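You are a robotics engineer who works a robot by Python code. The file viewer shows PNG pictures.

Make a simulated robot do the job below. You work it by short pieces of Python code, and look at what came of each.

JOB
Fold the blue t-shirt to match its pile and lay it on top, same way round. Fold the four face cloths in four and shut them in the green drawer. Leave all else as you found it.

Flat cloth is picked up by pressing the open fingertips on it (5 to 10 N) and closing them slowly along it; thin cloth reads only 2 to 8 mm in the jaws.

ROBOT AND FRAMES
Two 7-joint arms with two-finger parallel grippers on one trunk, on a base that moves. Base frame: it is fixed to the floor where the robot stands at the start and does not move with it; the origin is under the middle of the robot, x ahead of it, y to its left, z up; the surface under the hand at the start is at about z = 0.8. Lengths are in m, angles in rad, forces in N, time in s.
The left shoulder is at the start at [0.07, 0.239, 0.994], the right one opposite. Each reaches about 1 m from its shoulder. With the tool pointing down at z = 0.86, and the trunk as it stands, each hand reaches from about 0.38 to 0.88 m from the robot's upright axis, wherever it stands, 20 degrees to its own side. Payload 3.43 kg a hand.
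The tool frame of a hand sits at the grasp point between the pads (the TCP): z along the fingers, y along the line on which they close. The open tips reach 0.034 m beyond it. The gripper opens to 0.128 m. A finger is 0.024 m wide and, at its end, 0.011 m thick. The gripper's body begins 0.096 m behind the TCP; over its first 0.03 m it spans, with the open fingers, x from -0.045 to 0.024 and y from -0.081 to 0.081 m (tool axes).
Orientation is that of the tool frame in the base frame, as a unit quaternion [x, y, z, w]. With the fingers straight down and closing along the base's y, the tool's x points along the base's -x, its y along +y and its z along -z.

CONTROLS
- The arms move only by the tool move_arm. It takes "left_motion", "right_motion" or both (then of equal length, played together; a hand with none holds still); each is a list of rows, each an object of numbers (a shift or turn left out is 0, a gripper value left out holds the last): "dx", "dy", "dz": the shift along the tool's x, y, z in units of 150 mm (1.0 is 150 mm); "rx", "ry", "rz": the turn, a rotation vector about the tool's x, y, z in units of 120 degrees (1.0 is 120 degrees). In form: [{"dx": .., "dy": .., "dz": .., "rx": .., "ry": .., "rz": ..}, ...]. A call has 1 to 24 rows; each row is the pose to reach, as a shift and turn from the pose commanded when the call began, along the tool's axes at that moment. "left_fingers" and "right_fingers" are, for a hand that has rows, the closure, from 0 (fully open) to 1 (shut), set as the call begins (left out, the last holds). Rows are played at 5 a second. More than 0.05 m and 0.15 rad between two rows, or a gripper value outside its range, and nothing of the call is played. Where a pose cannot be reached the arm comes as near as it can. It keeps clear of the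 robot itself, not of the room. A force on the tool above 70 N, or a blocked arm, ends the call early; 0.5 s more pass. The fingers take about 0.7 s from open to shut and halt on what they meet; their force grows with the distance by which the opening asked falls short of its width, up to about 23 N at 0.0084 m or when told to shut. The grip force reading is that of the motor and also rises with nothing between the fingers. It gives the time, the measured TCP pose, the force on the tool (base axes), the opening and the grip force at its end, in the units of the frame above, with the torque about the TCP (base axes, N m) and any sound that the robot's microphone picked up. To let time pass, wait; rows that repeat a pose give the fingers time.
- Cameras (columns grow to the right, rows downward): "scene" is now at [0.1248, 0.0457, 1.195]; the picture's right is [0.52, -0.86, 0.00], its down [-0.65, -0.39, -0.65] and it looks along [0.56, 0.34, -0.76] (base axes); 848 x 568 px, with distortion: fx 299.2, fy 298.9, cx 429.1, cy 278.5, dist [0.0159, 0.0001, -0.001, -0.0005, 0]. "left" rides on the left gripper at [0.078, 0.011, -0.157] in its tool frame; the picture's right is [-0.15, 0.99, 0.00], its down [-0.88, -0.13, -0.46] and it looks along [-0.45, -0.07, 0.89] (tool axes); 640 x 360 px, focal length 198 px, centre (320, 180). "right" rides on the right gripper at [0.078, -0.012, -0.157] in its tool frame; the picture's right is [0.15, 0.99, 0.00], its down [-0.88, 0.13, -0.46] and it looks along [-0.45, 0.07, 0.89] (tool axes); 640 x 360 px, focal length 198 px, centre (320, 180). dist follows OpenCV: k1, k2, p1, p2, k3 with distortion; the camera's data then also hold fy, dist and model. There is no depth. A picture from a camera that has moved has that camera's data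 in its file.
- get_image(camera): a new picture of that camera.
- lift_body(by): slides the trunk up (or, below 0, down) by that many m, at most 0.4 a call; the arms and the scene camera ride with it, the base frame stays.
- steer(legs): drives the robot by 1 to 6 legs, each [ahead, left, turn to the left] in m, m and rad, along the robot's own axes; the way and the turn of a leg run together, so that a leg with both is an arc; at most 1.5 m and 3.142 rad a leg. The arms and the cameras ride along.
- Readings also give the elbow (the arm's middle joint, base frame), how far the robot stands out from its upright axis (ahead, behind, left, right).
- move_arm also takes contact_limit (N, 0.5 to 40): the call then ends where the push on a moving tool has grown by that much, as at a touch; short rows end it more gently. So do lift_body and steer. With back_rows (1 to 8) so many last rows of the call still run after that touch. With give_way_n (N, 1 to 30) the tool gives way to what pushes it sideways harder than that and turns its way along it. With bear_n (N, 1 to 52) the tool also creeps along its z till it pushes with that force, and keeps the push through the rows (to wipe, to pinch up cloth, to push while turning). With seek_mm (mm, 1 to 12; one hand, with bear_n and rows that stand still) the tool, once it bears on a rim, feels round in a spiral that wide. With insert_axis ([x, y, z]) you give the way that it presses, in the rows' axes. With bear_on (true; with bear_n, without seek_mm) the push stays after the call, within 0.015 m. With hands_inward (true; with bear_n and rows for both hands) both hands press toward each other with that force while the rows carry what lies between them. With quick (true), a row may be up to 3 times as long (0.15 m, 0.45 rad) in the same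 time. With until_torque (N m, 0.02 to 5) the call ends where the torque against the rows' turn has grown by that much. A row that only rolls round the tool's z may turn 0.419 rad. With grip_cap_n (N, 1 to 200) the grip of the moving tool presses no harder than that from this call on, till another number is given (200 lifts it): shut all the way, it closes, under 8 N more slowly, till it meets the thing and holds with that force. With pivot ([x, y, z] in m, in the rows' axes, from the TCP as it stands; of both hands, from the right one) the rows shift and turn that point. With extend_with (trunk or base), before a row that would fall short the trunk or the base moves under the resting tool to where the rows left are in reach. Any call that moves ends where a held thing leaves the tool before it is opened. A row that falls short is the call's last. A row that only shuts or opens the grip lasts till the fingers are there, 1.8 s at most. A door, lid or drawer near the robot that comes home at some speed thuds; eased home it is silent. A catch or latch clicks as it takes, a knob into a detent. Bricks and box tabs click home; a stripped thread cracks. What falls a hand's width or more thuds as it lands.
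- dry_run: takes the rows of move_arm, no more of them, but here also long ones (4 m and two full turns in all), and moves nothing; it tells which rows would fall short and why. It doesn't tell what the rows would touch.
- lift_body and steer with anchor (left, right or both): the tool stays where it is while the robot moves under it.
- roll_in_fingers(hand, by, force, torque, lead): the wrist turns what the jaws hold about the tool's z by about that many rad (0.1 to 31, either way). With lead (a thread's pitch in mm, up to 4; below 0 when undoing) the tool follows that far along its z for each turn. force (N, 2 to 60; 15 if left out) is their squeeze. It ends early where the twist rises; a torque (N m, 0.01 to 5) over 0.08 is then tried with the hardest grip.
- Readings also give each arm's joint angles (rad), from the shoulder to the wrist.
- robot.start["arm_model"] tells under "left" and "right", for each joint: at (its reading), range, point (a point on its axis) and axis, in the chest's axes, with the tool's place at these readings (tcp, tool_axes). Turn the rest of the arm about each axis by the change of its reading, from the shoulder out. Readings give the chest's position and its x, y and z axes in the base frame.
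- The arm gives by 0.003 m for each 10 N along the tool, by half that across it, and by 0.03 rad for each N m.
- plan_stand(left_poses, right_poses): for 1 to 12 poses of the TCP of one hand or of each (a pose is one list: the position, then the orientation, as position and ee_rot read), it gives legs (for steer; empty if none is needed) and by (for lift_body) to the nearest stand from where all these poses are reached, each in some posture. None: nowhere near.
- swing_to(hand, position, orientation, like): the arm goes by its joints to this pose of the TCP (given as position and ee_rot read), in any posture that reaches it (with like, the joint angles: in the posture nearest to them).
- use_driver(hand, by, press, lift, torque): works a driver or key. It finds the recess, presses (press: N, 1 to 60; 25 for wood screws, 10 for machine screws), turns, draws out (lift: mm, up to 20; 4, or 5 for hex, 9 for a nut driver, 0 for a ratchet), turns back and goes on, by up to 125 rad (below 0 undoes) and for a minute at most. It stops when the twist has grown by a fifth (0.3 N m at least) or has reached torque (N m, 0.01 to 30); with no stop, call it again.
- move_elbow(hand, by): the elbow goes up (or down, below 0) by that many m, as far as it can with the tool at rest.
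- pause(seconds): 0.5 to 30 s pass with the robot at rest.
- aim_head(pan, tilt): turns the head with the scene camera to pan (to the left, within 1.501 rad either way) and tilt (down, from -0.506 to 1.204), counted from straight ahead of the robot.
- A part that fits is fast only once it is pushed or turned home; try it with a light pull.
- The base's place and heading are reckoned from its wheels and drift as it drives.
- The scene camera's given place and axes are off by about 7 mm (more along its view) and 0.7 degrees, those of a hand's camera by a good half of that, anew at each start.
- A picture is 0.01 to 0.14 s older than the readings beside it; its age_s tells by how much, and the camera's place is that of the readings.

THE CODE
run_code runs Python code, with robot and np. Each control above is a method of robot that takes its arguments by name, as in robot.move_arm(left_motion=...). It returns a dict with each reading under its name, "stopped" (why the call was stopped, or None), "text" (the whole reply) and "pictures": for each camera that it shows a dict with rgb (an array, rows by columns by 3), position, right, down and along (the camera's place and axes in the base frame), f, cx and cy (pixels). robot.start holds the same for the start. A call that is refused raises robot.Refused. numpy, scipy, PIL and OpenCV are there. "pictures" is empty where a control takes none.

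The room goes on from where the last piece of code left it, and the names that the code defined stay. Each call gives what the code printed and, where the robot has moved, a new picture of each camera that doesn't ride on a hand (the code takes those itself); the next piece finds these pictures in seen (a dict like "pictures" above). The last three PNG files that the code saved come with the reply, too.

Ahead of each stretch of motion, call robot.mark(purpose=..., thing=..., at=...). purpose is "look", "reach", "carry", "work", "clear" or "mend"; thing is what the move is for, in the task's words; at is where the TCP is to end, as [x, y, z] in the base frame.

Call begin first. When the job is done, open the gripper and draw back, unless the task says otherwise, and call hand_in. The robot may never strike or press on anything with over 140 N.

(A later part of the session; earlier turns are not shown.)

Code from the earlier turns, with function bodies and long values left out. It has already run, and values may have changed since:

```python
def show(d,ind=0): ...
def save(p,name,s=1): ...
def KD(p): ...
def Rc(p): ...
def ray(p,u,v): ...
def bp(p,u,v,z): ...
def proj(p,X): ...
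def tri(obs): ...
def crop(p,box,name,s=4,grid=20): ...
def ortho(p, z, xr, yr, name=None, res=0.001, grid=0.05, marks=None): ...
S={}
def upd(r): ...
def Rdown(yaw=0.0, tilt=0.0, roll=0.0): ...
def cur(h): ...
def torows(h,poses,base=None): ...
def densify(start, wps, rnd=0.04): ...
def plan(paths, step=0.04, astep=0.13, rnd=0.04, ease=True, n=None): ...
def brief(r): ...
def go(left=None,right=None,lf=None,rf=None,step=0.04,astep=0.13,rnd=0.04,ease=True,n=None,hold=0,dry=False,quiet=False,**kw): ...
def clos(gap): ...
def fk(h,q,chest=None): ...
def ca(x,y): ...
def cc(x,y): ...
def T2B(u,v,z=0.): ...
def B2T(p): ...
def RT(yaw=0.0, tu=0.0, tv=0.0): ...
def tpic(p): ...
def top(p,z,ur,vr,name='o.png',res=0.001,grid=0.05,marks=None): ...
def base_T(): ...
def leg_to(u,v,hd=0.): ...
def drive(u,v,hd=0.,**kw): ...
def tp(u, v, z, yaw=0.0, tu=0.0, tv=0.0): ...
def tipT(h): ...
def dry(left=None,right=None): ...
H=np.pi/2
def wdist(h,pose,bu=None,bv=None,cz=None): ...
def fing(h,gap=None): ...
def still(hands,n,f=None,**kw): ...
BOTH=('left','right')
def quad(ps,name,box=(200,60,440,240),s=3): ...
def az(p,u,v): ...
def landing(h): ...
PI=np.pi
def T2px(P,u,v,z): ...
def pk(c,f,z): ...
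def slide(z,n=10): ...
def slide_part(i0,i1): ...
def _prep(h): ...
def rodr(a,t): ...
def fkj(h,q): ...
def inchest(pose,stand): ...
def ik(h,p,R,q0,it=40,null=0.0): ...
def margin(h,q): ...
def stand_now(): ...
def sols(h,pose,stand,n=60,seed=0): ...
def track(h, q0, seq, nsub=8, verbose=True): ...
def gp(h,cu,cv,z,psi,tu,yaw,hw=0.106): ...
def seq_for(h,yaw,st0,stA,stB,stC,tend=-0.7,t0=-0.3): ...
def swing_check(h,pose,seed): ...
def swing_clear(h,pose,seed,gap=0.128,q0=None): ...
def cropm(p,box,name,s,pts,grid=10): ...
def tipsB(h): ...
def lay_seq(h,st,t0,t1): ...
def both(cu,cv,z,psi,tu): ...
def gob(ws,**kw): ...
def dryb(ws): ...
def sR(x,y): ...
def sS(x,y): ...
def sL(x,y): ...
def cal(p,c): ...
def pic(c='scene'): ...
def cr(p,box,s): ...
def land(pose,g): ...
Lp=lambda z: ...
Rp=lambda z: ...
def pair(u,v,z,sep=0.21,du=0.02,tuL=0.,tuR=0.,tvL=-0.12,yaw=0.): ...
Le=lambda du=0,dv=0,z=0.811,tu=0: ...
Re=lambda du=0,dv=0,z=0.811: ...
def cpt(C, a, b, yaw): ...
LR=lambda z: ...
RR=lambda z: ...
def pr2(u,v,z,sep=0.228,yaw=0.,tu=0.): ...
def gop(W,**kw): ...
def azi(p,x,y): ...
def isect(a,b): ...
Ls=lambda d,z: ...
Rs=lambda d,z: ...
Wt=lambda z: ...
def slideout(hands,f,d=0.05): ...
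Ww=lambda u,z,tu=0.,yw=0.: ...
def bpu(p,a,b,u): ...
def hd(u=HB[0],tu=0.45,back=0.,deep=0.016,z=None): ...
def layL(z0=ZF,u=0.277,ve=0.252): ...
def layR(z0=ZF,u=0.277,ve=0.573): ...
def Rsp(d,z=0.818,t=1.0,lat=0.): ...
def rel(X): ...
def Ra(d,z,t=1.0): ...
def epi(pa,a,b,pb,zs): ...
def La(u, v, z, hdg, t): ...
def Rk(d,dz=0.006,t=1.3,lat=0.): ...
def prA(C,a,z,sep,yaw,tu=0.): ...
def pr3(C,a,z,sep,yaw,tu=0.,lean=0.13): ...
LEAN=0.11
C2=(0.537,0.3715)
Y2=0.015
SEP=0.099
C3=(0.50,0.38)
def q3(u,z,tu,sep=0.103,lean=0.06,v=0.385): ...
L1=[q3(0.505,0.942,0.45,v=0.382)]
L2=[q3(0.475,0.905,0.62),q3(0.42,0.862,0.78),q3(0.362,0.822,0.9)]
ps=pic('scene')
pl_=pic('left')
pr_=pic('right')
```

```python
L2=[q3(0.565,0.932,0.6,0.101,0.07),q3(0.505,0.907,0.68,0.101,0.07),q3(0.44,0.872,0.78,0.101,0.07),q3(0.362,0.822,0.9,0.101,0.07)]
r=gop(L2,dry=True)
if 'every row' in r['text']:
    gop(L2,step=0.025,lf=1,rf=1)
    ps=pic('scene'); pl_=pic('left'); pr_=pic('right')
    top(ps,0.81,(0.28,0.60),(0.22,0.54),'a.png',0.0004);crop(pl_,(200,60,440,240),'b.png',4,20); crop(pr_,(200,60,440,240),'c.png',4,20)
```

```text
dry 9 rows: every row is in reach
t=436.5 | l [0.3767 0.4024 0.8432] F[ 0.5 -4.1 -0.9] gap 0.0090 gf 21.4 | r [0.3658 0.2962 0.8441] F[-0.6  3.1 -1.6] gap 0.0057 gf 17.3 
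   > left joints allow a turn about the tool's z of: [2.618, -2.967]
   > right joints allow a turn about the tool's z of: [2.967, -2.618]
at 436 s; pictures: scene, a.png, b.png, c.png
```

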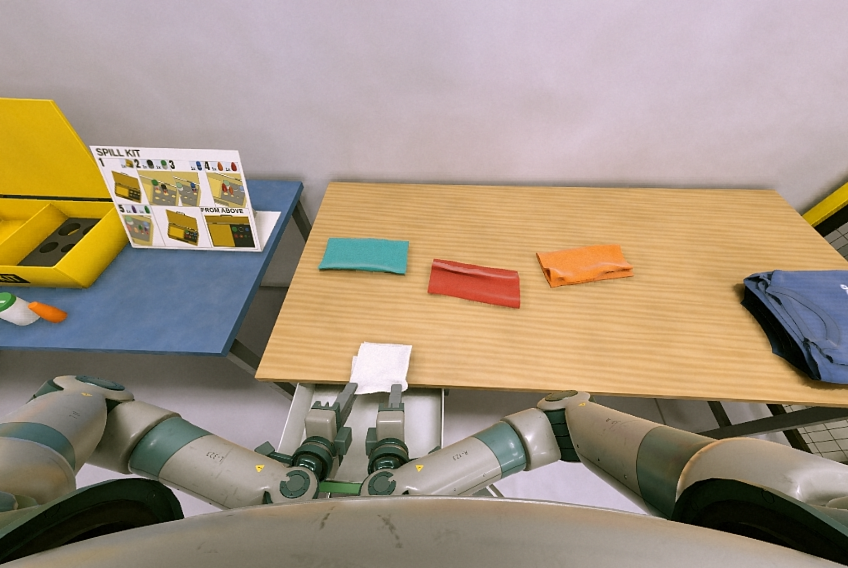

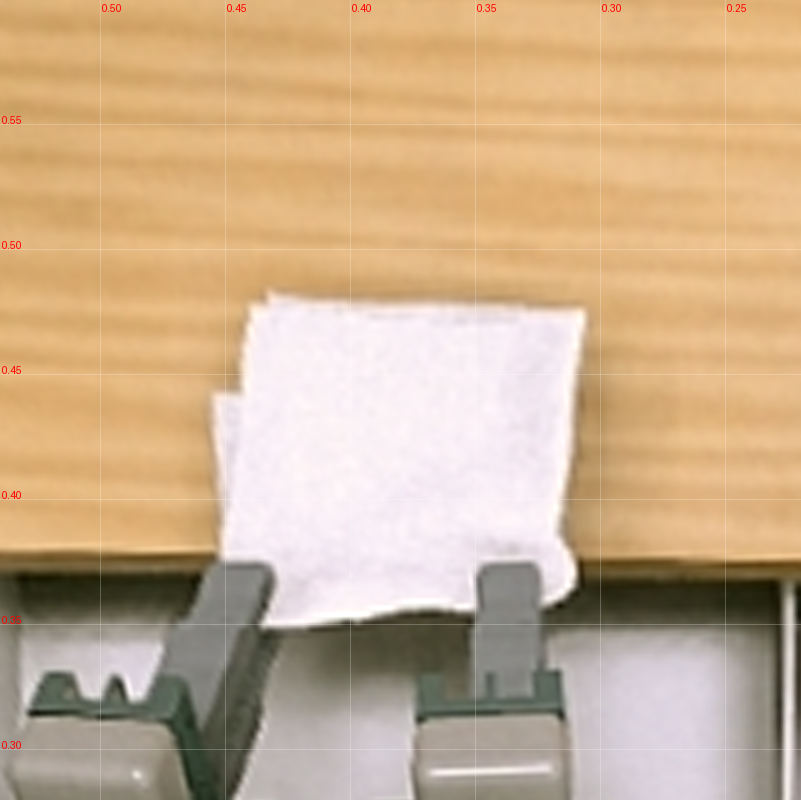

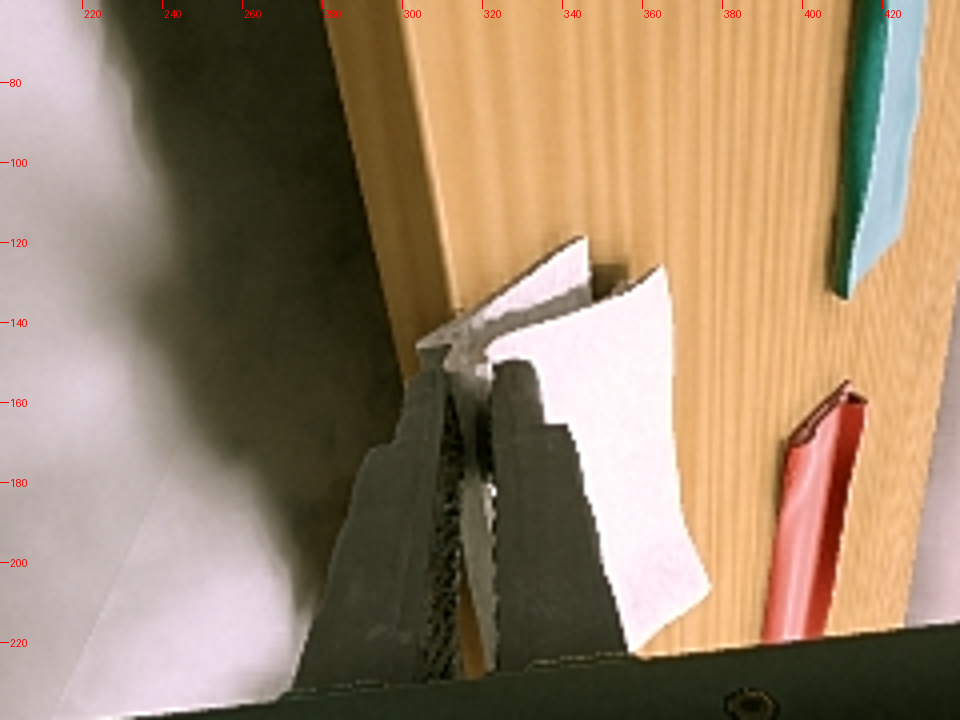

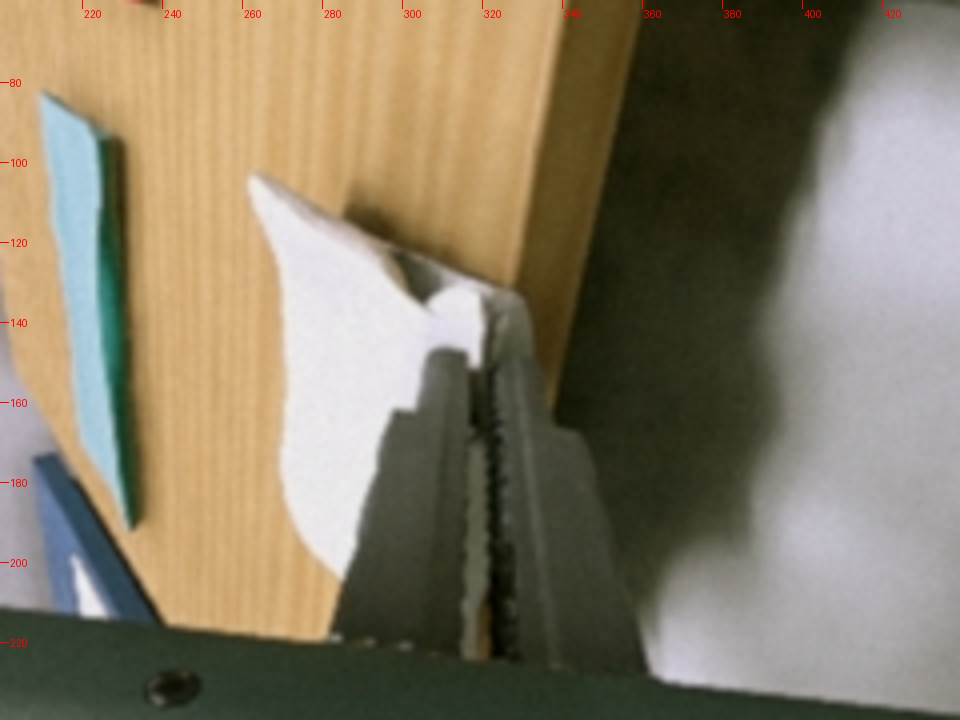

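```python
crop(pl_,(285,105,375,175),'b.png',12,10); crop(pr_,(250,90,345,170),'c.png',11,10); crop(ps,(335,330,425,405),'a.png',11,10)
```

```text
at 436 s; pictures: b.png, c.png, a.png
```

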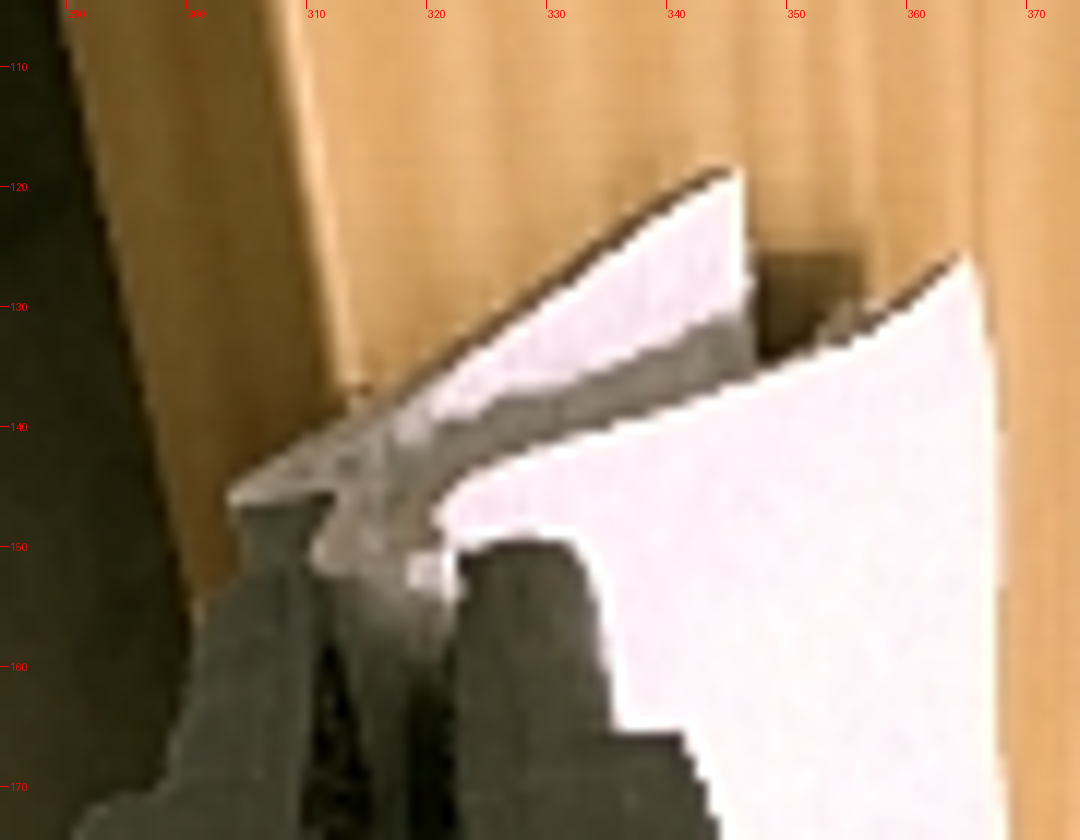

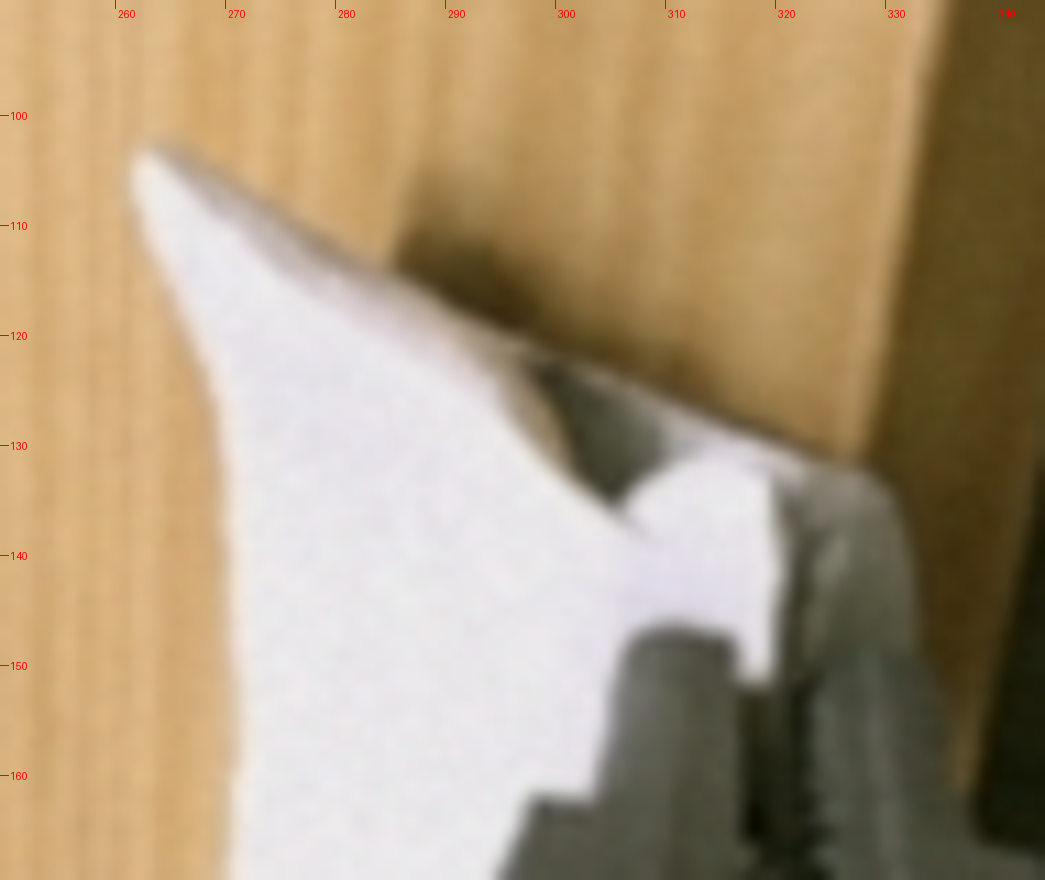

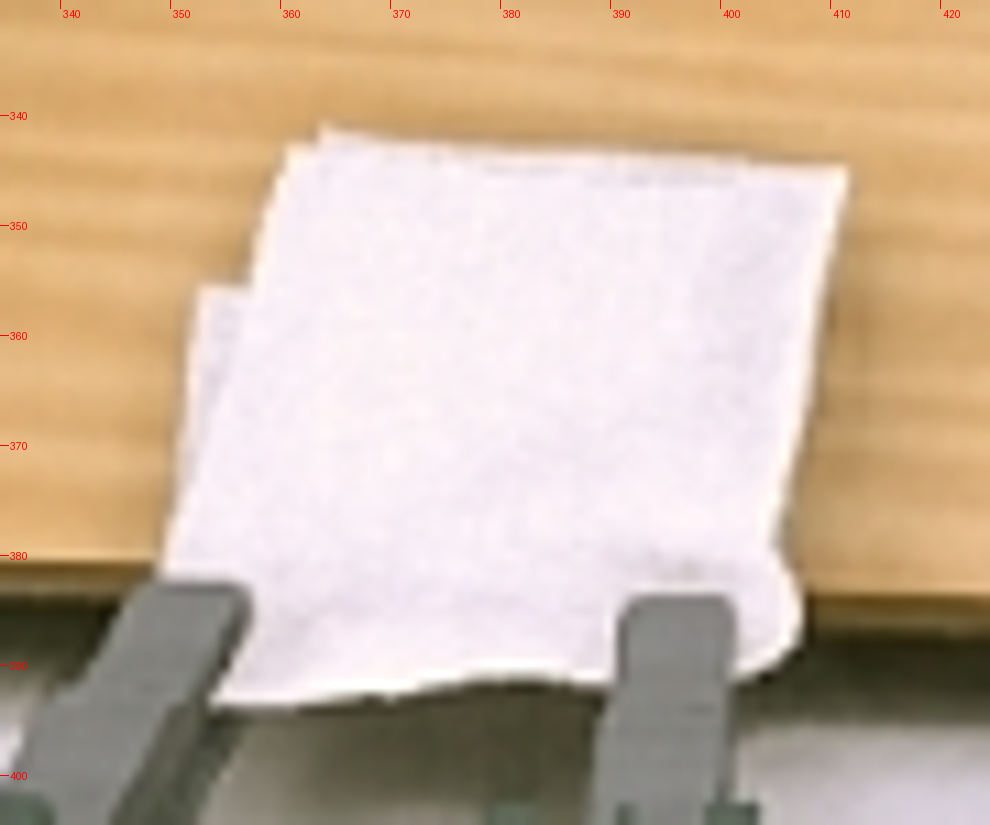

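```python
for nm,o in [('top far right',[(ps,411.2,344.6),(pr_,262,103),(pl_,377,206)]),('top far left',[(ps,360.5,342.7),(pl_,365,126)]),('low left',[(ps,352.5,355.5),(pl_,345.5,118.5)])]:
    X,e=tri(o); print(nm,np.round(B2T(X),4),e)
print(np.round(B2T(bp(pr_,287,105,0.8)),3),np.round(B2T(bp(pr_,286,113,0.8)),3),np.round(B2T(bp(pl_,356,125,0.8)),3), np.round(B2T(bp(pr_,295,121,0.805)),3))
print(tipT('left'),tipT('right'),B2T(S['left_elbow']),B2T(S['right_elbow']))
print(S['right_joint angles'],S['left_joint angles'])
```

```text
top far right [0.4665 0.3047 0.8367] [0.0012, 0.0014, 0.0009]
top far left [0.4749 0.438  0.8163] [0.0012, 0.0012]
low left [0.4447 0.4565 0.8042] [0.0006, 0.0006]
[0.47  0.307 0.8  ] [0.471 0.318 0.8  ] [0.477 0.437 0.8  ] [0.439 0.319 0.805]
[0.3612 0.4357 0.8221] [0.3609 0.3337 0.8229] [0.2424 0.769  1.067 ] [0.2713 0.0001 0.957 ]
[0.415, 0.101, -1.854, 1.998, -0.545, -1.939, 0.094] [0.553, 0.771, -2.072, 2.34, -0.7, -1.658, 0.286]
at 436 s; pictures: none, as the robot has not moved
```

```python
robot.mark(purpose="clear",thing="white face cloth",at=[float(x) for x in q3(0.33,0.847,0.9)[0][0]])
slideout(BOTH,clos(0.034),0.04)
ps=pic('scene'); pl_=pic('left'); pr_=pic('right')
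crop(ps,(335,330,425,405),'a.png',11,10);crop(pl_,(260,100,400,210),'b.png',7,10); crop(pr_,(240,90,380,200),'c.png',7,10)
```

```text
t=438.7 | l [0.3463 0.4096 0.868 ] F[ 0.5 -0.7 -1.7] gap 0.0342 gf 0.1 | r [0.335  0.2962 0.8685] F[-0.6  0.4 -2.3] gap 0.0339 gf 0.0 
   > left joints allow a turn about the tool's z of: [3.491, -4.887]
   > right joints allow a turn about the tool's z of: [2.967, -2.967]
at 439 s; pictures: scene, a.png, b.png, c.png
```

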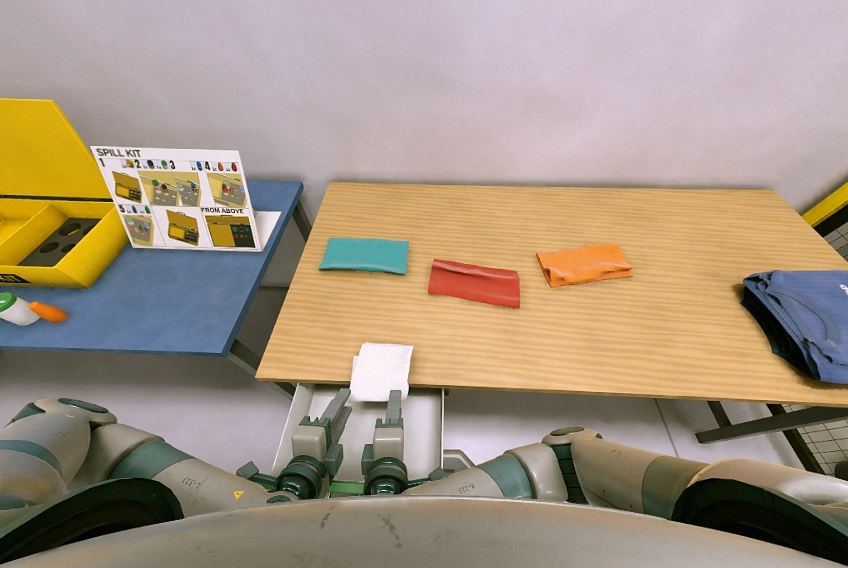

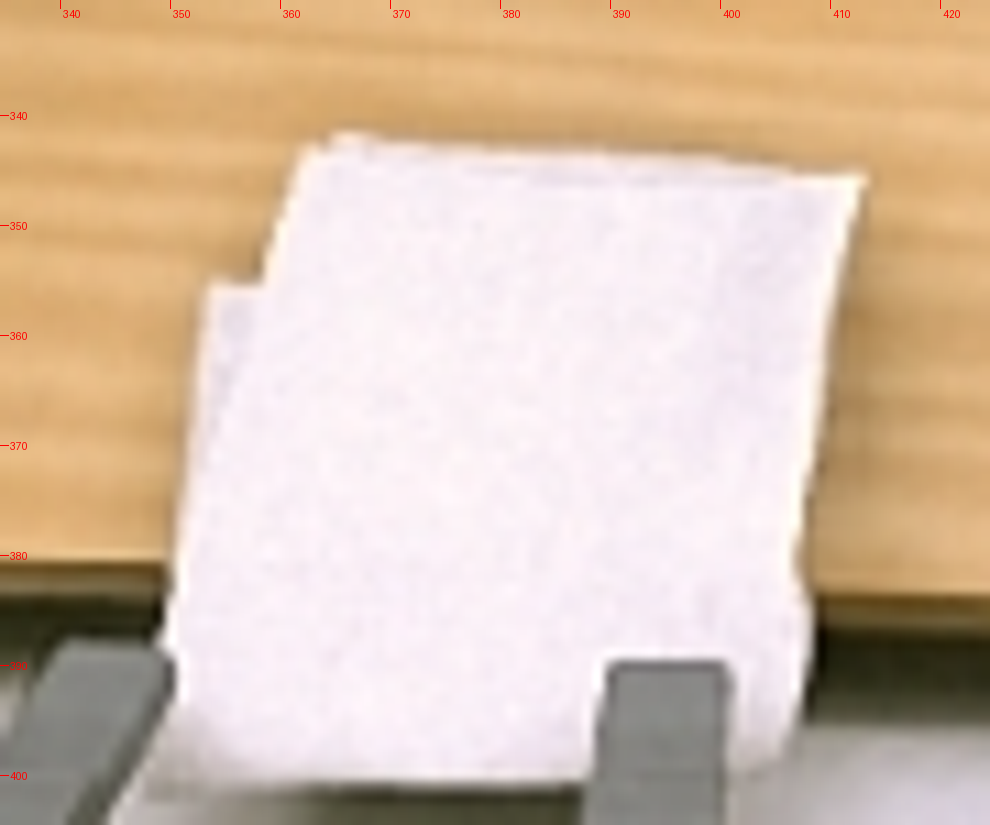

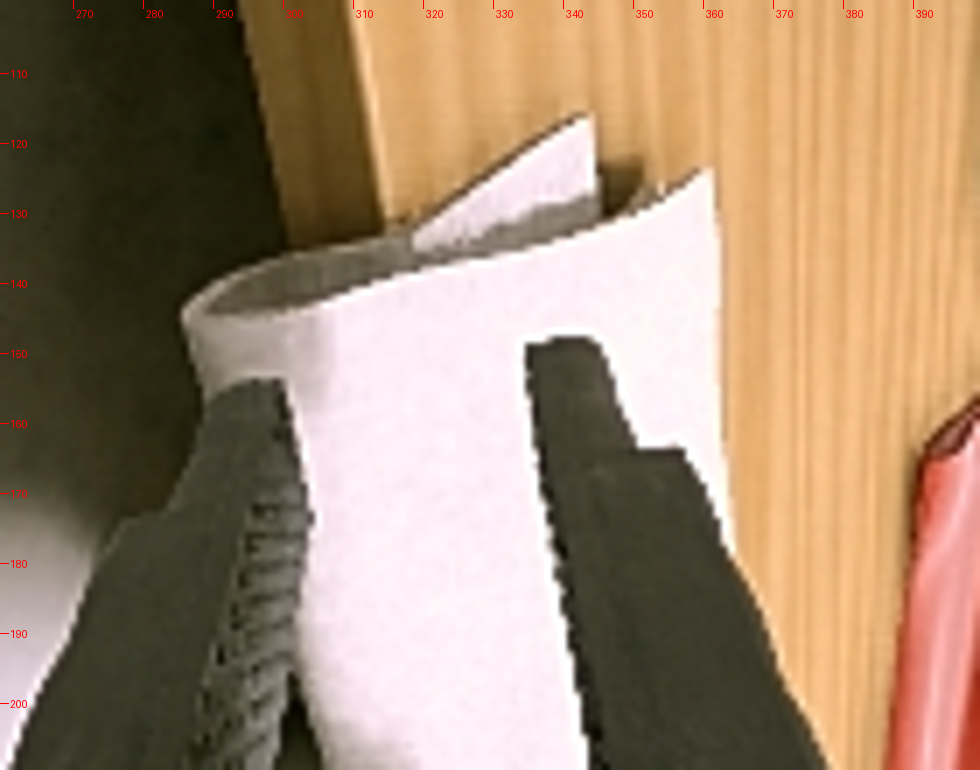

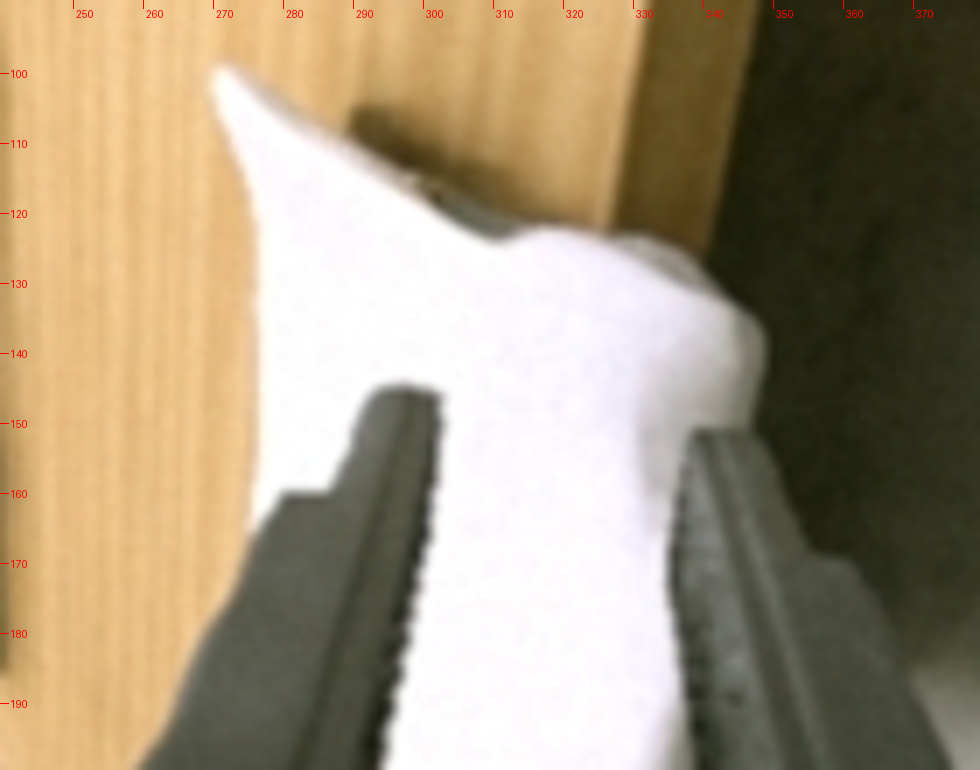

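```python
def bpv(p,a,b,v):
    o,d=ray(p,a,b); o2=B2T(o); d2=B2T(o+d)-o2; return o2+d2*(v-o2[1])/d2[1]
for a in[(286,144),(298,136.5),(300,144),(318,138.5)]: print(a,np.round(bpv(pl_,*a,0.452),3))
for a in[(348,138),(325,123),(335,124)]: print(a,np.round(bpv(pr_,*a,0.315),3))
print(np.round(B2T(bp(ps,380,401,0.805)),3),np.round(B2T(bp(ps,349,388,0.812)),3),np.round(B2T(bp(ps,408,388,0.82)),3))
X,e=tri([(ps,413,345.5),(pr_,270.5,99)]); print(np.round(B2T(X),3),e)
WL=[tp(0.325,0.43,0.845,-H,0.95,-0.03),tp(0.318,0.39,0.825,-H,1.08,0),tp(0.322,0.384,0.812,-H,1.1,0)]
WR=[tp(0.35,0.24,0.91,-3*H+0.1,0.65,0.05),tp(0.56,0.16,0.93,-3.7,0.2,0),tp(0.683,0.135,0.88,-PI-0.16)]
r=go(left=WL,right=WR,dry=True)
r=go(left=WL+[tp(0.366,0.384,0.806,-H,1.1,0)],right=WR+[WR[-1]],dry=True)
```

```text
(286, 144) [0.334 0.452 0.794]
(298, 136.5) [0.359 0.452 0.791]
(300, 144) [0.34  0.452 0.812]
(318, 138.5) [0.36  0.452 0.823]
(348, 138) [0.336 0.315 0.802]
(325, 123) [0.391 0.315 0.792]
(335, 124) [0.385 0.315 0.779]
[0.335 0.372 0.805] [0.361 0.449 0.812] [0.362 0.307 0.82 ]
[0.463 0.3   0.837] [0.0001, 0.0001]
dry 16 rows: right hand would fall short: row 4, 5, 8, 9, 10, 11, 12, 13, 14, 15, 16 (row 4: the arm would meet the robot's body; short by 0.029 m and 0.087 rad; another posture of the arm reaches the last pose; with extend_with the robot looks for a place from which the rows are in reach)
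dry 17 rows: right hand would fall short: row 4, 5, 8, 9, 10, 11, 12, 13, 14, 15, 16, 17 (row 4: the arm would meet the robot's body; short by 0.03 m and 0.105 rad; another posture of the arm reaches the last pose; with extend_with the robot looks for a place from which the rows are in reach)
at 439 s; pictures: scene
```

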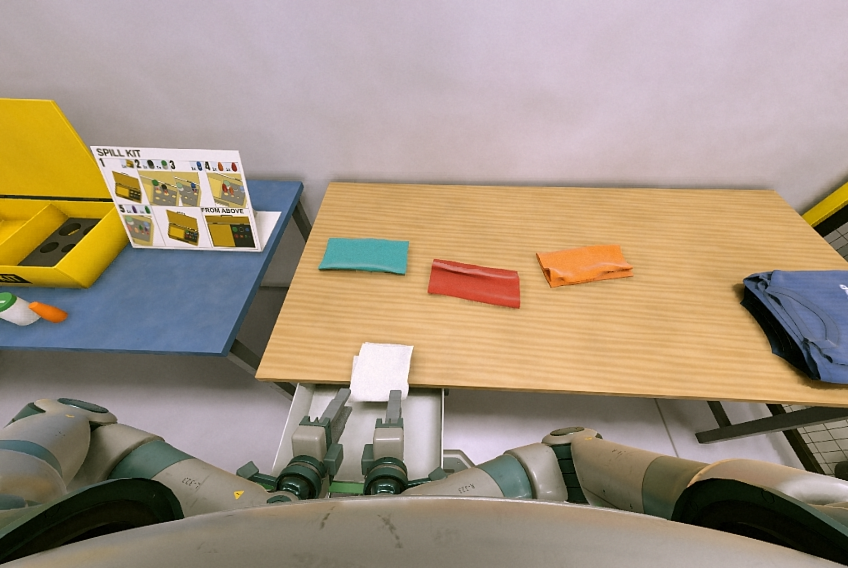

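```python
WL=[tp(0.325,0.432,0.845,-H,0.93,-0.05),tp(0.316,0.392,0.822,-H,1.08,0),tp(0.32,0.384,0.808,-H,1.1,0)]
for WR in([tp(0.42,0.29,0.90,-3*H,0.7,0.05),tp(0.58,0.19,0.91,-4.1,0.25,0),tp(0.683,0.135,0.88,-PI-0.16)],
          [tp(0.42,0.28,0.89,-3*H,0.75,0.2),tp(0.58,0.19,0.91,-4.3,0.3,0.1),tp(0.683,0.135,0.88,-PI-0.16)],
          [tp(0.42,0.28,0.89,-3*H,0.75,0.2),tp(0.58,0.19,0.91,-5.3,0.3,0.1),tp(0.683,0.135,0.88,-2*PI-0.16)]):
    r=go(left=WL,right=WR,dry=True)
```

```text
dry 17 rows: every row is in reach
dry 17 rows: every row is in reach
dry 19 rows: every row is in reach
at 439 s; pictures: scene
```

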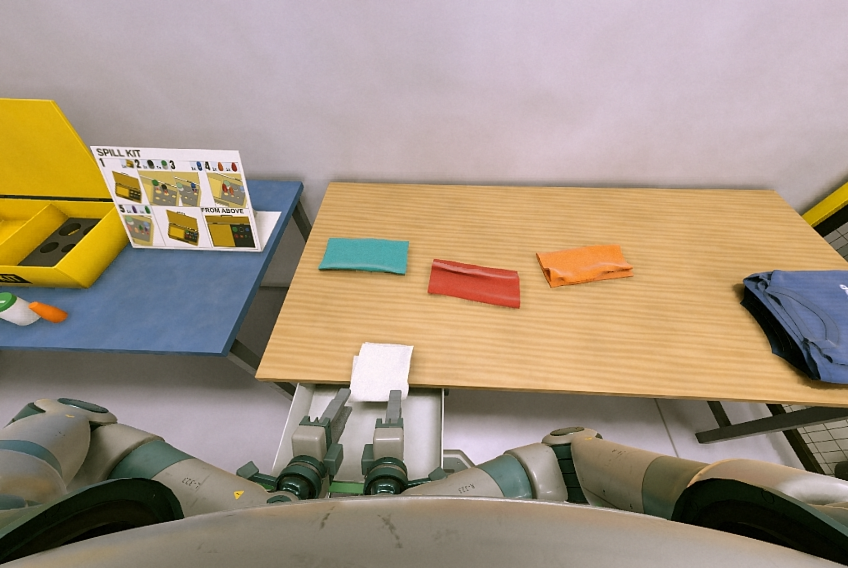

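```python
WR=[tp(0.41,0.285,0.91,-3*H,0.72,0.15),tp(0.58,0.19,0.91,-4.2,0.28,0.05),tp(0.683,0.135,0.88,-PI-0.16)]
r=go(left=WL,right=WR,dry=True)
if 'every row' in r['text']:
    robot.mark(purpose="reach",thing="white face cloth",at=[float(x) for x in tp(0.366,0.384,0.806,-H,1.1,0)[0]])
    go(left=WL,right=WR,lf=clos(0.06))
    ps=pic('scene'); pl_=pic('left'); pr_=pic('right')
    crop(ps,(325,330,435,435),'a.png',8,10);crop(pl_,(240,90,400,220),'b.png',6,10); save(pr_,'c.png',2)
```

```text
dry 17 rows: every row is in reach
t=443.5 | l [0.3266 0.3531 0.8231] F[ 0.8 -2.  -2.2] gap 0.0600 gf 0.0 | r [0.693  0.0679 0.9156] F[-0.8  0.2 -0.1] gap 0.0339 gf 0.0 
   > left joints allow a turn about the tool's z of: [3.316, -2.967]
   > right joints allow a turn about the tool's z of: [5.411, -1.047]
at 444 s; pictures: scene, a.png, b.png, c.png
```

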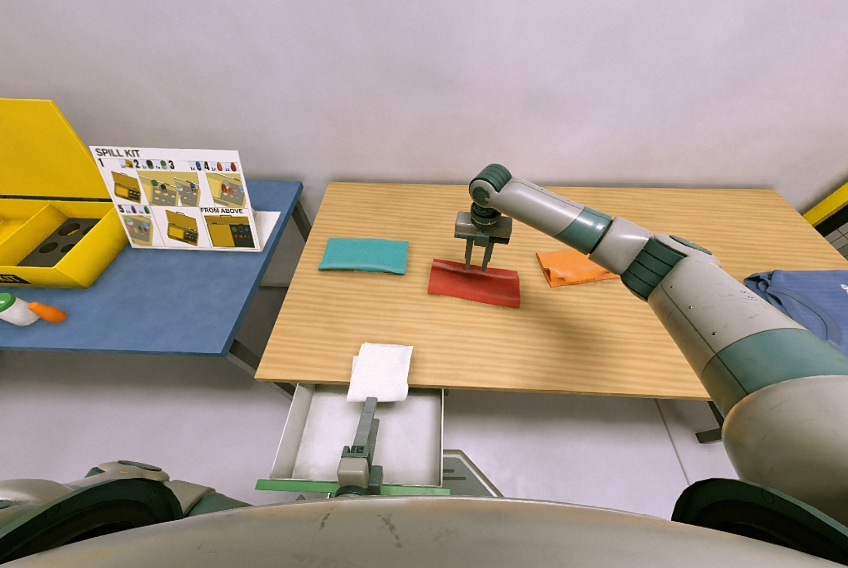

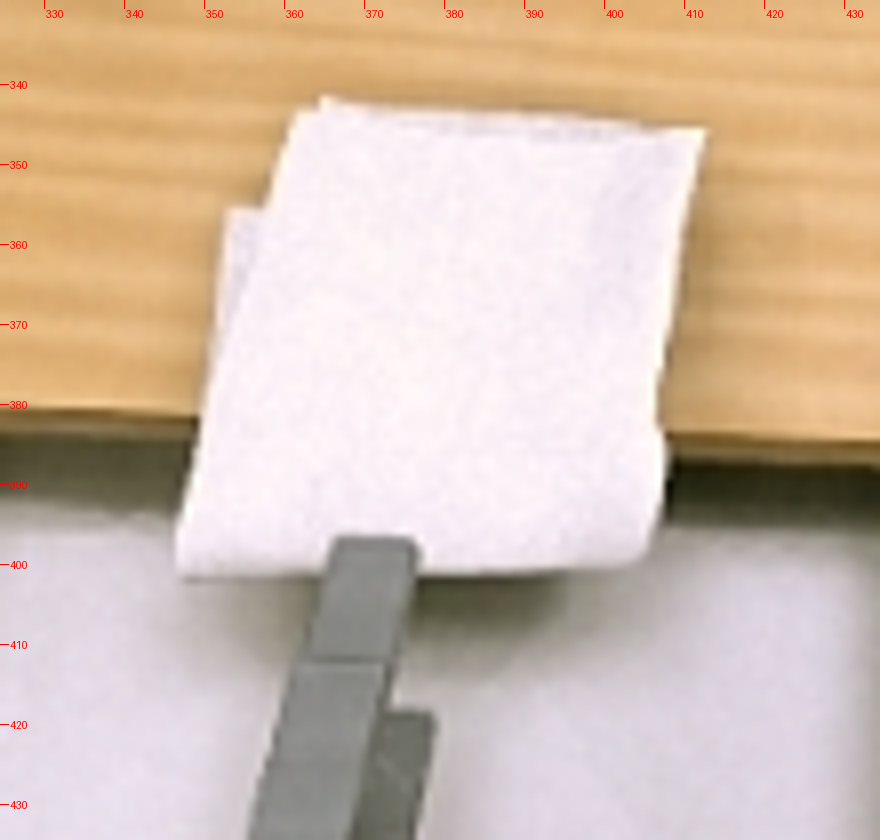

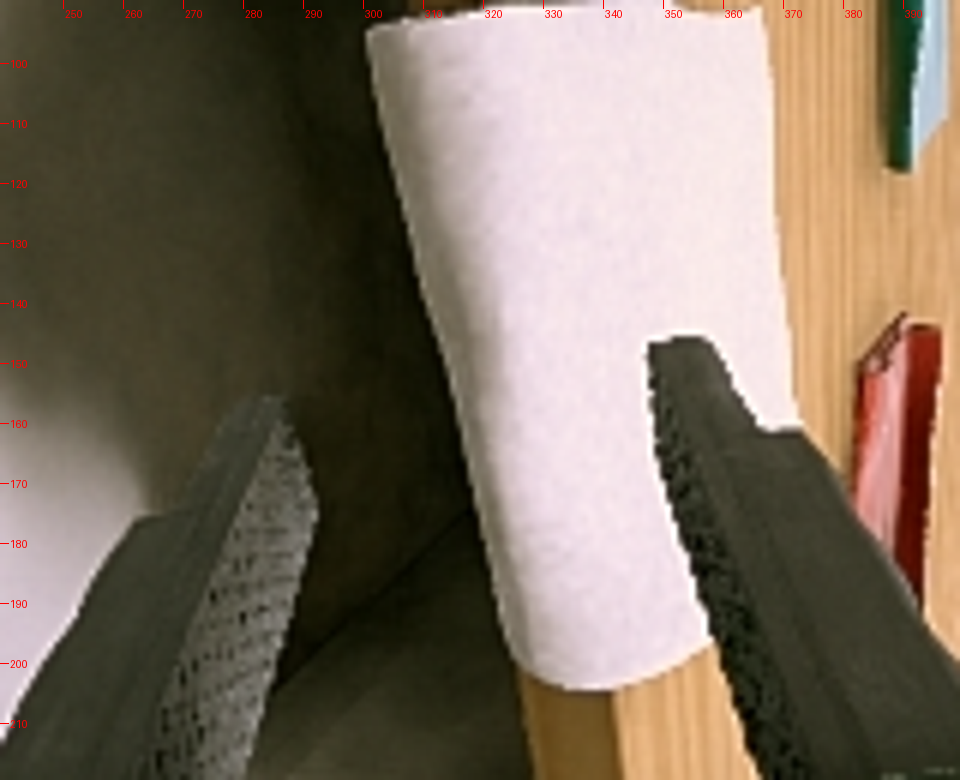

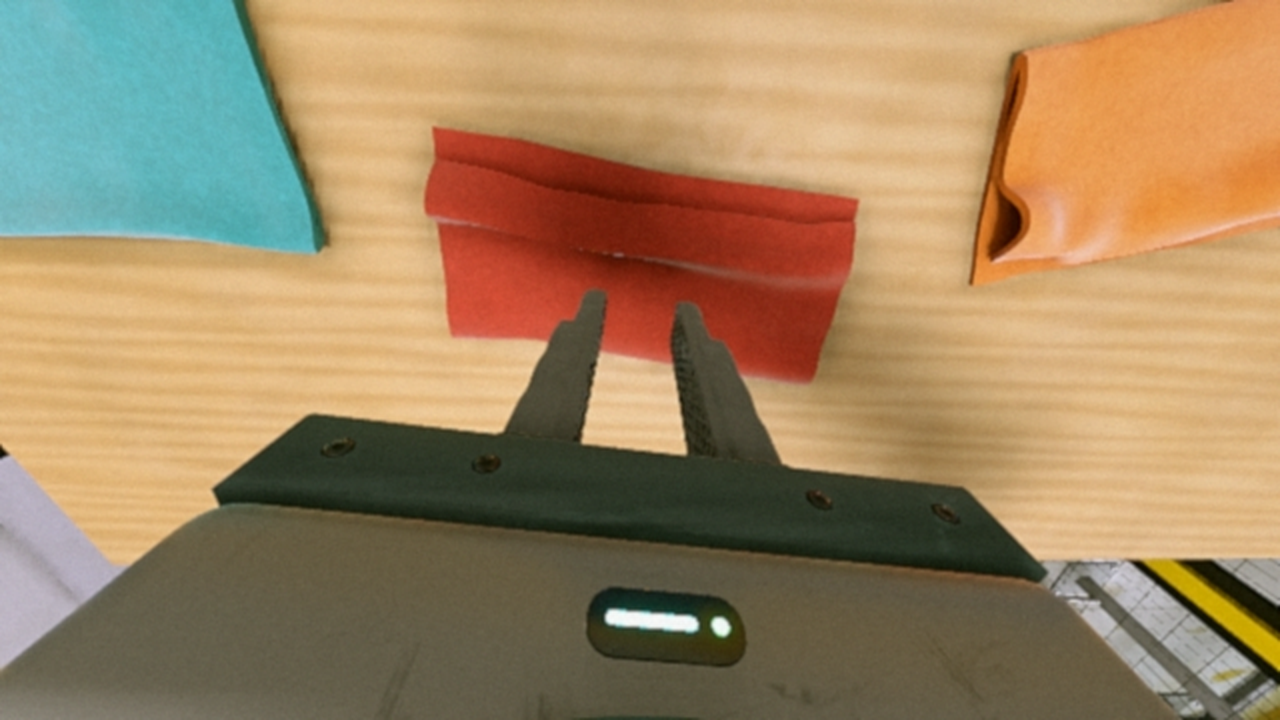

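```python
go(left=[tp(0.366,0.382,0.808,-H,1.1,0)],step=0.02)
pl_=pic('left'); crop(pl_,(240,60,400,220),'a.png',5,10)
still(['left'],5,f=1.0,grip_cap_n=200)
ps=pic('scene'); pl_=pic('left')
crop(ps,(325,330,435,435),'b.png',8,10);crop(pl_,(240,60,400,220),'c.png',5,10)
```

```text
t=444.8 | l [0.3711 0.3471 0.8235] F[ 0.3 -2.7 -2.5] gap 0.0600 gf 0.0 | r [0.6932 0.068  0.9157] F[-0.6  0.2 -0.3] gap 0.0339 gf 0.1 
   > left joints allow a turn about the tool's z of: [3.491, -4.363]
t=446.3 | l [0.3715 0.3465 0.8239] F[ 0.3 -2.8 -1.5] gap 0.0102 gf 22.4 | r [0.6931 0.0679 0.9156] F[-0.6  0.1  0. ] gap 0.0339 gf 0.0 
   > left joints allow a turn about the tool's z of: [3.491, -4.363]
at 446 s; pictures: scene, a.png, b.png, c.png
```

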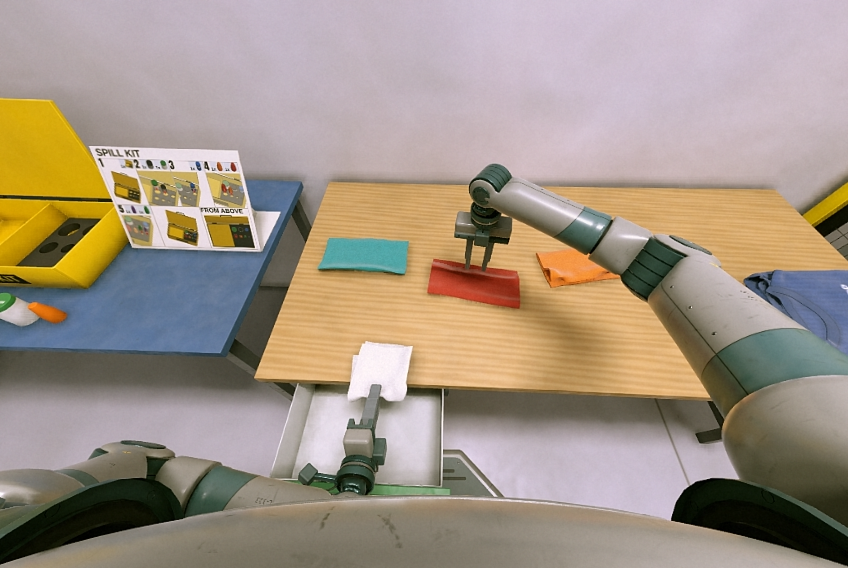

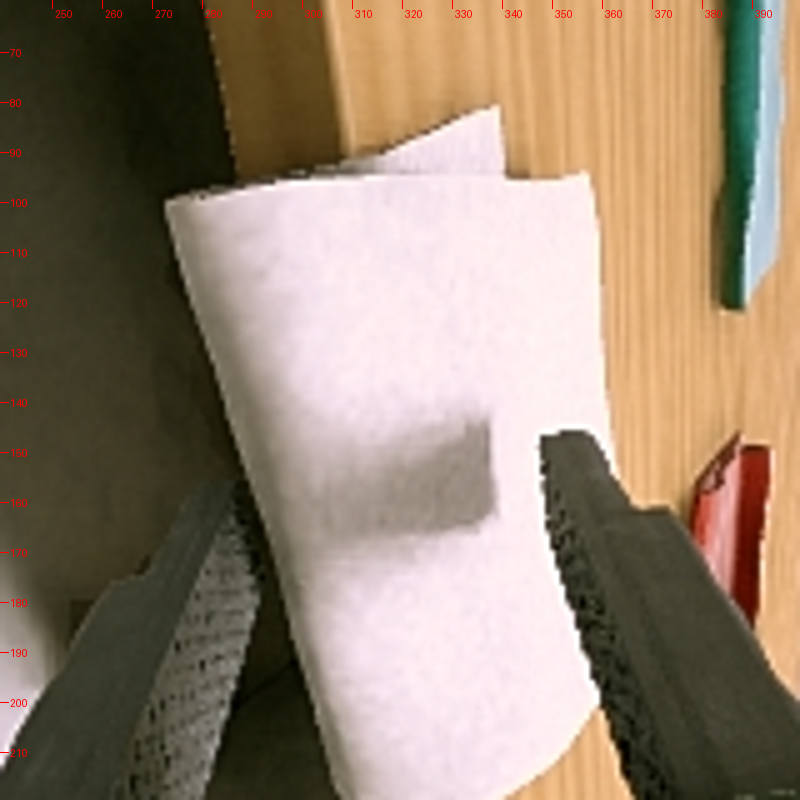

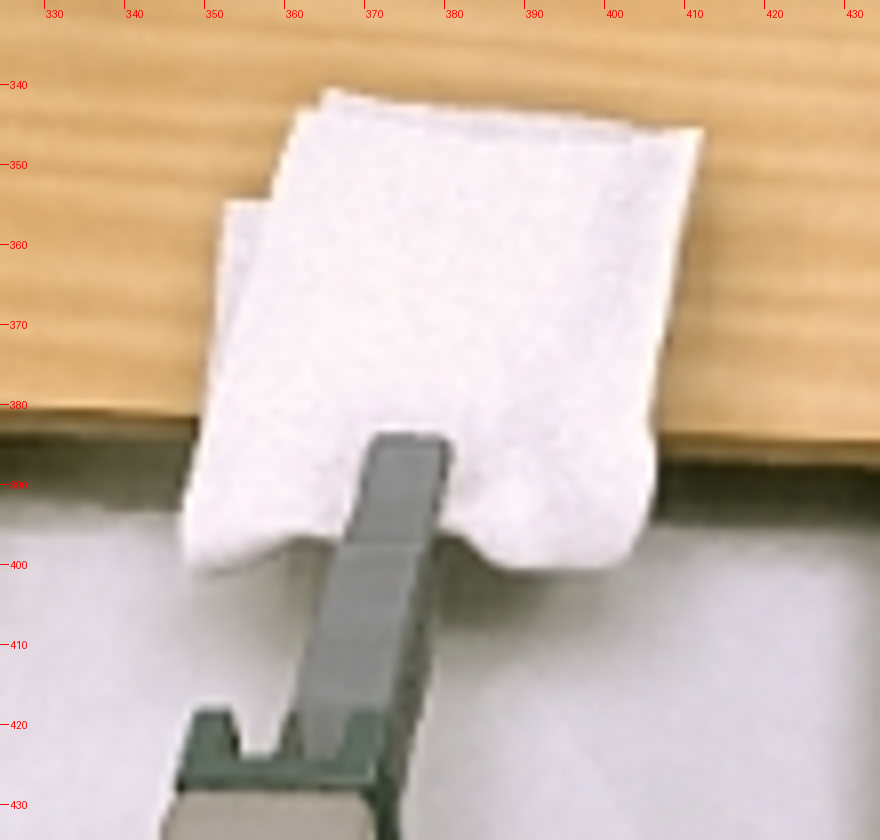

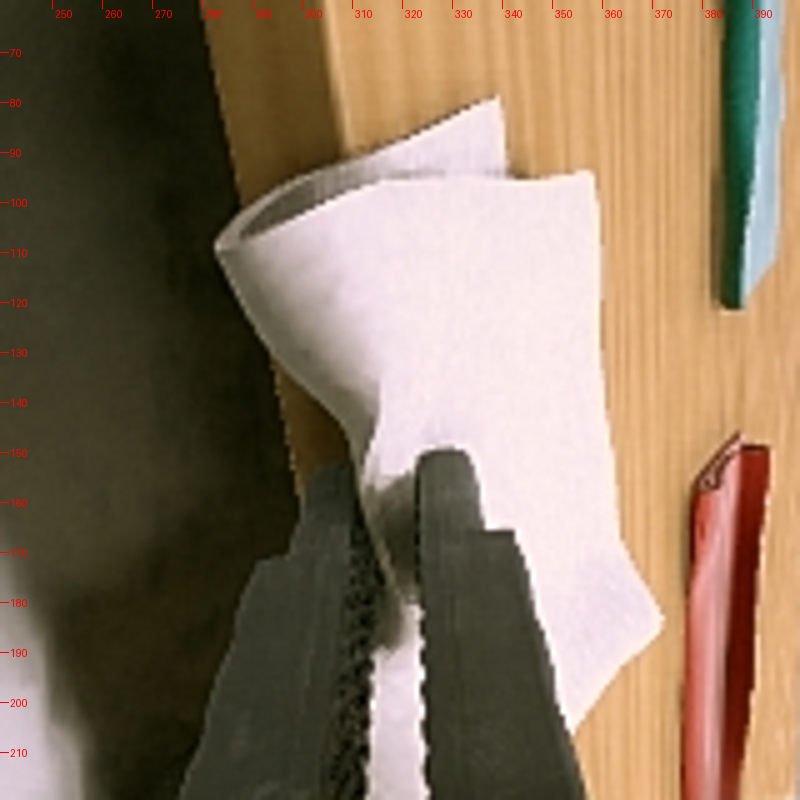

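```python
WH=[tp(0.35,0.378,0.85,-H+0.1,0.8,0),tp(0.295,0.335,0.855,-0.75,0.35,-0.05),tp(0.28,0.28,0.79,0,0,-0.15)]
WLAY=[tp(0.28,0.268,0.752,0,0,-0.35),tp(0.28,0.315,0.705,0,0,-0.52),tp(0.28,0.372,0.662,0,0,-0.65)]
r=go(left=WH,dry=True); r=go(left=WH+WLAY,dry=True)
```

```text
dry 17 rows: left hand would fall short: row 9 (row 9: joint 4 at its end (1 is at the shoulder); short by 0.007 m and 0.122 rad; another posture of the arm reaches the last pose; with extend_with the robot looks for a place from which the rows are in reach)
dry 22 rows: left hand would fall short: row 9 (row 9: joint 4 at its end (1 is at the shoulder); short by 0.007 m and 0.122 rad; another posture of the arm reaches the last pose; with extend_with the robot looks for a place from which the rows are in reach)
at 446 s; pictures: scene
```

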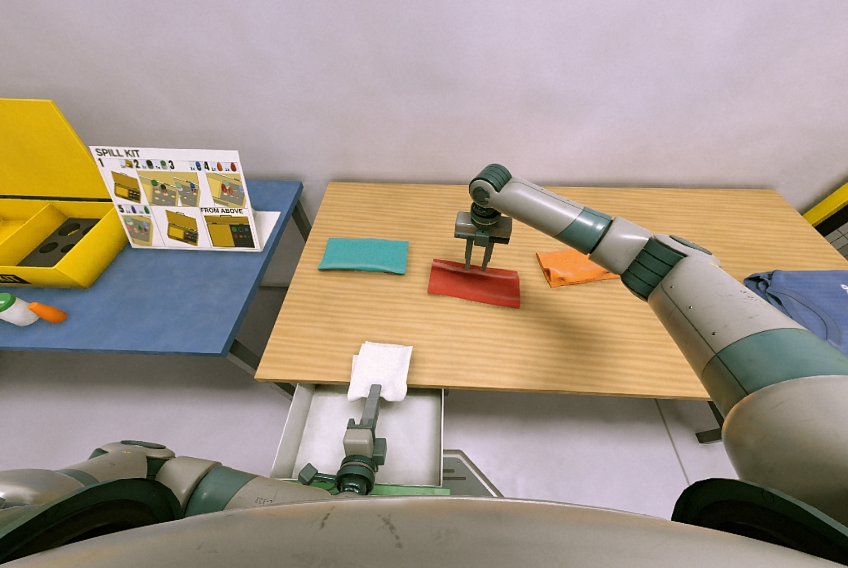

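```python
WH=[tp(0.35,0.375,0.835,-H+0.1,0.82,0.03),tp(0.30,0.33,0.825,-0.9,0.35,0.05),tp(0.28,0.285,0.785,0,0,-0.1)]
r=go(left=WH+WLAY,dry=True)
if 'every row' in r['text']:
    robot.mark(purpose="carry",thing="white face cloth",at=[float(x) for x in WLAY[-1][0]])
    go(left=WH,step=0.03)
    ps=pic('scene'); pl_=pic('left'); pr_=pic('right')
    crop(ps,(310,340,480,500),'a.png',6,10);crop(pl_,(220,40,420,220),'b.png',5,10)
```

```text
dry 22 rows: every row is in reach
t=450.4 | l [0.3071 0.259  0.8182] F[ 0.2 -0.2 -0.6] gap 0.0090 gf 23.3 | r [0.6931 0.0672 0.9155] F[-0.4  0.2 -0.2] gap 0.0339 gf 0.0 
   > left joints allow a turn about the tool's z of: [5.585, -0.524]
at 451 s; pictures: scene, a.png, b.png
```

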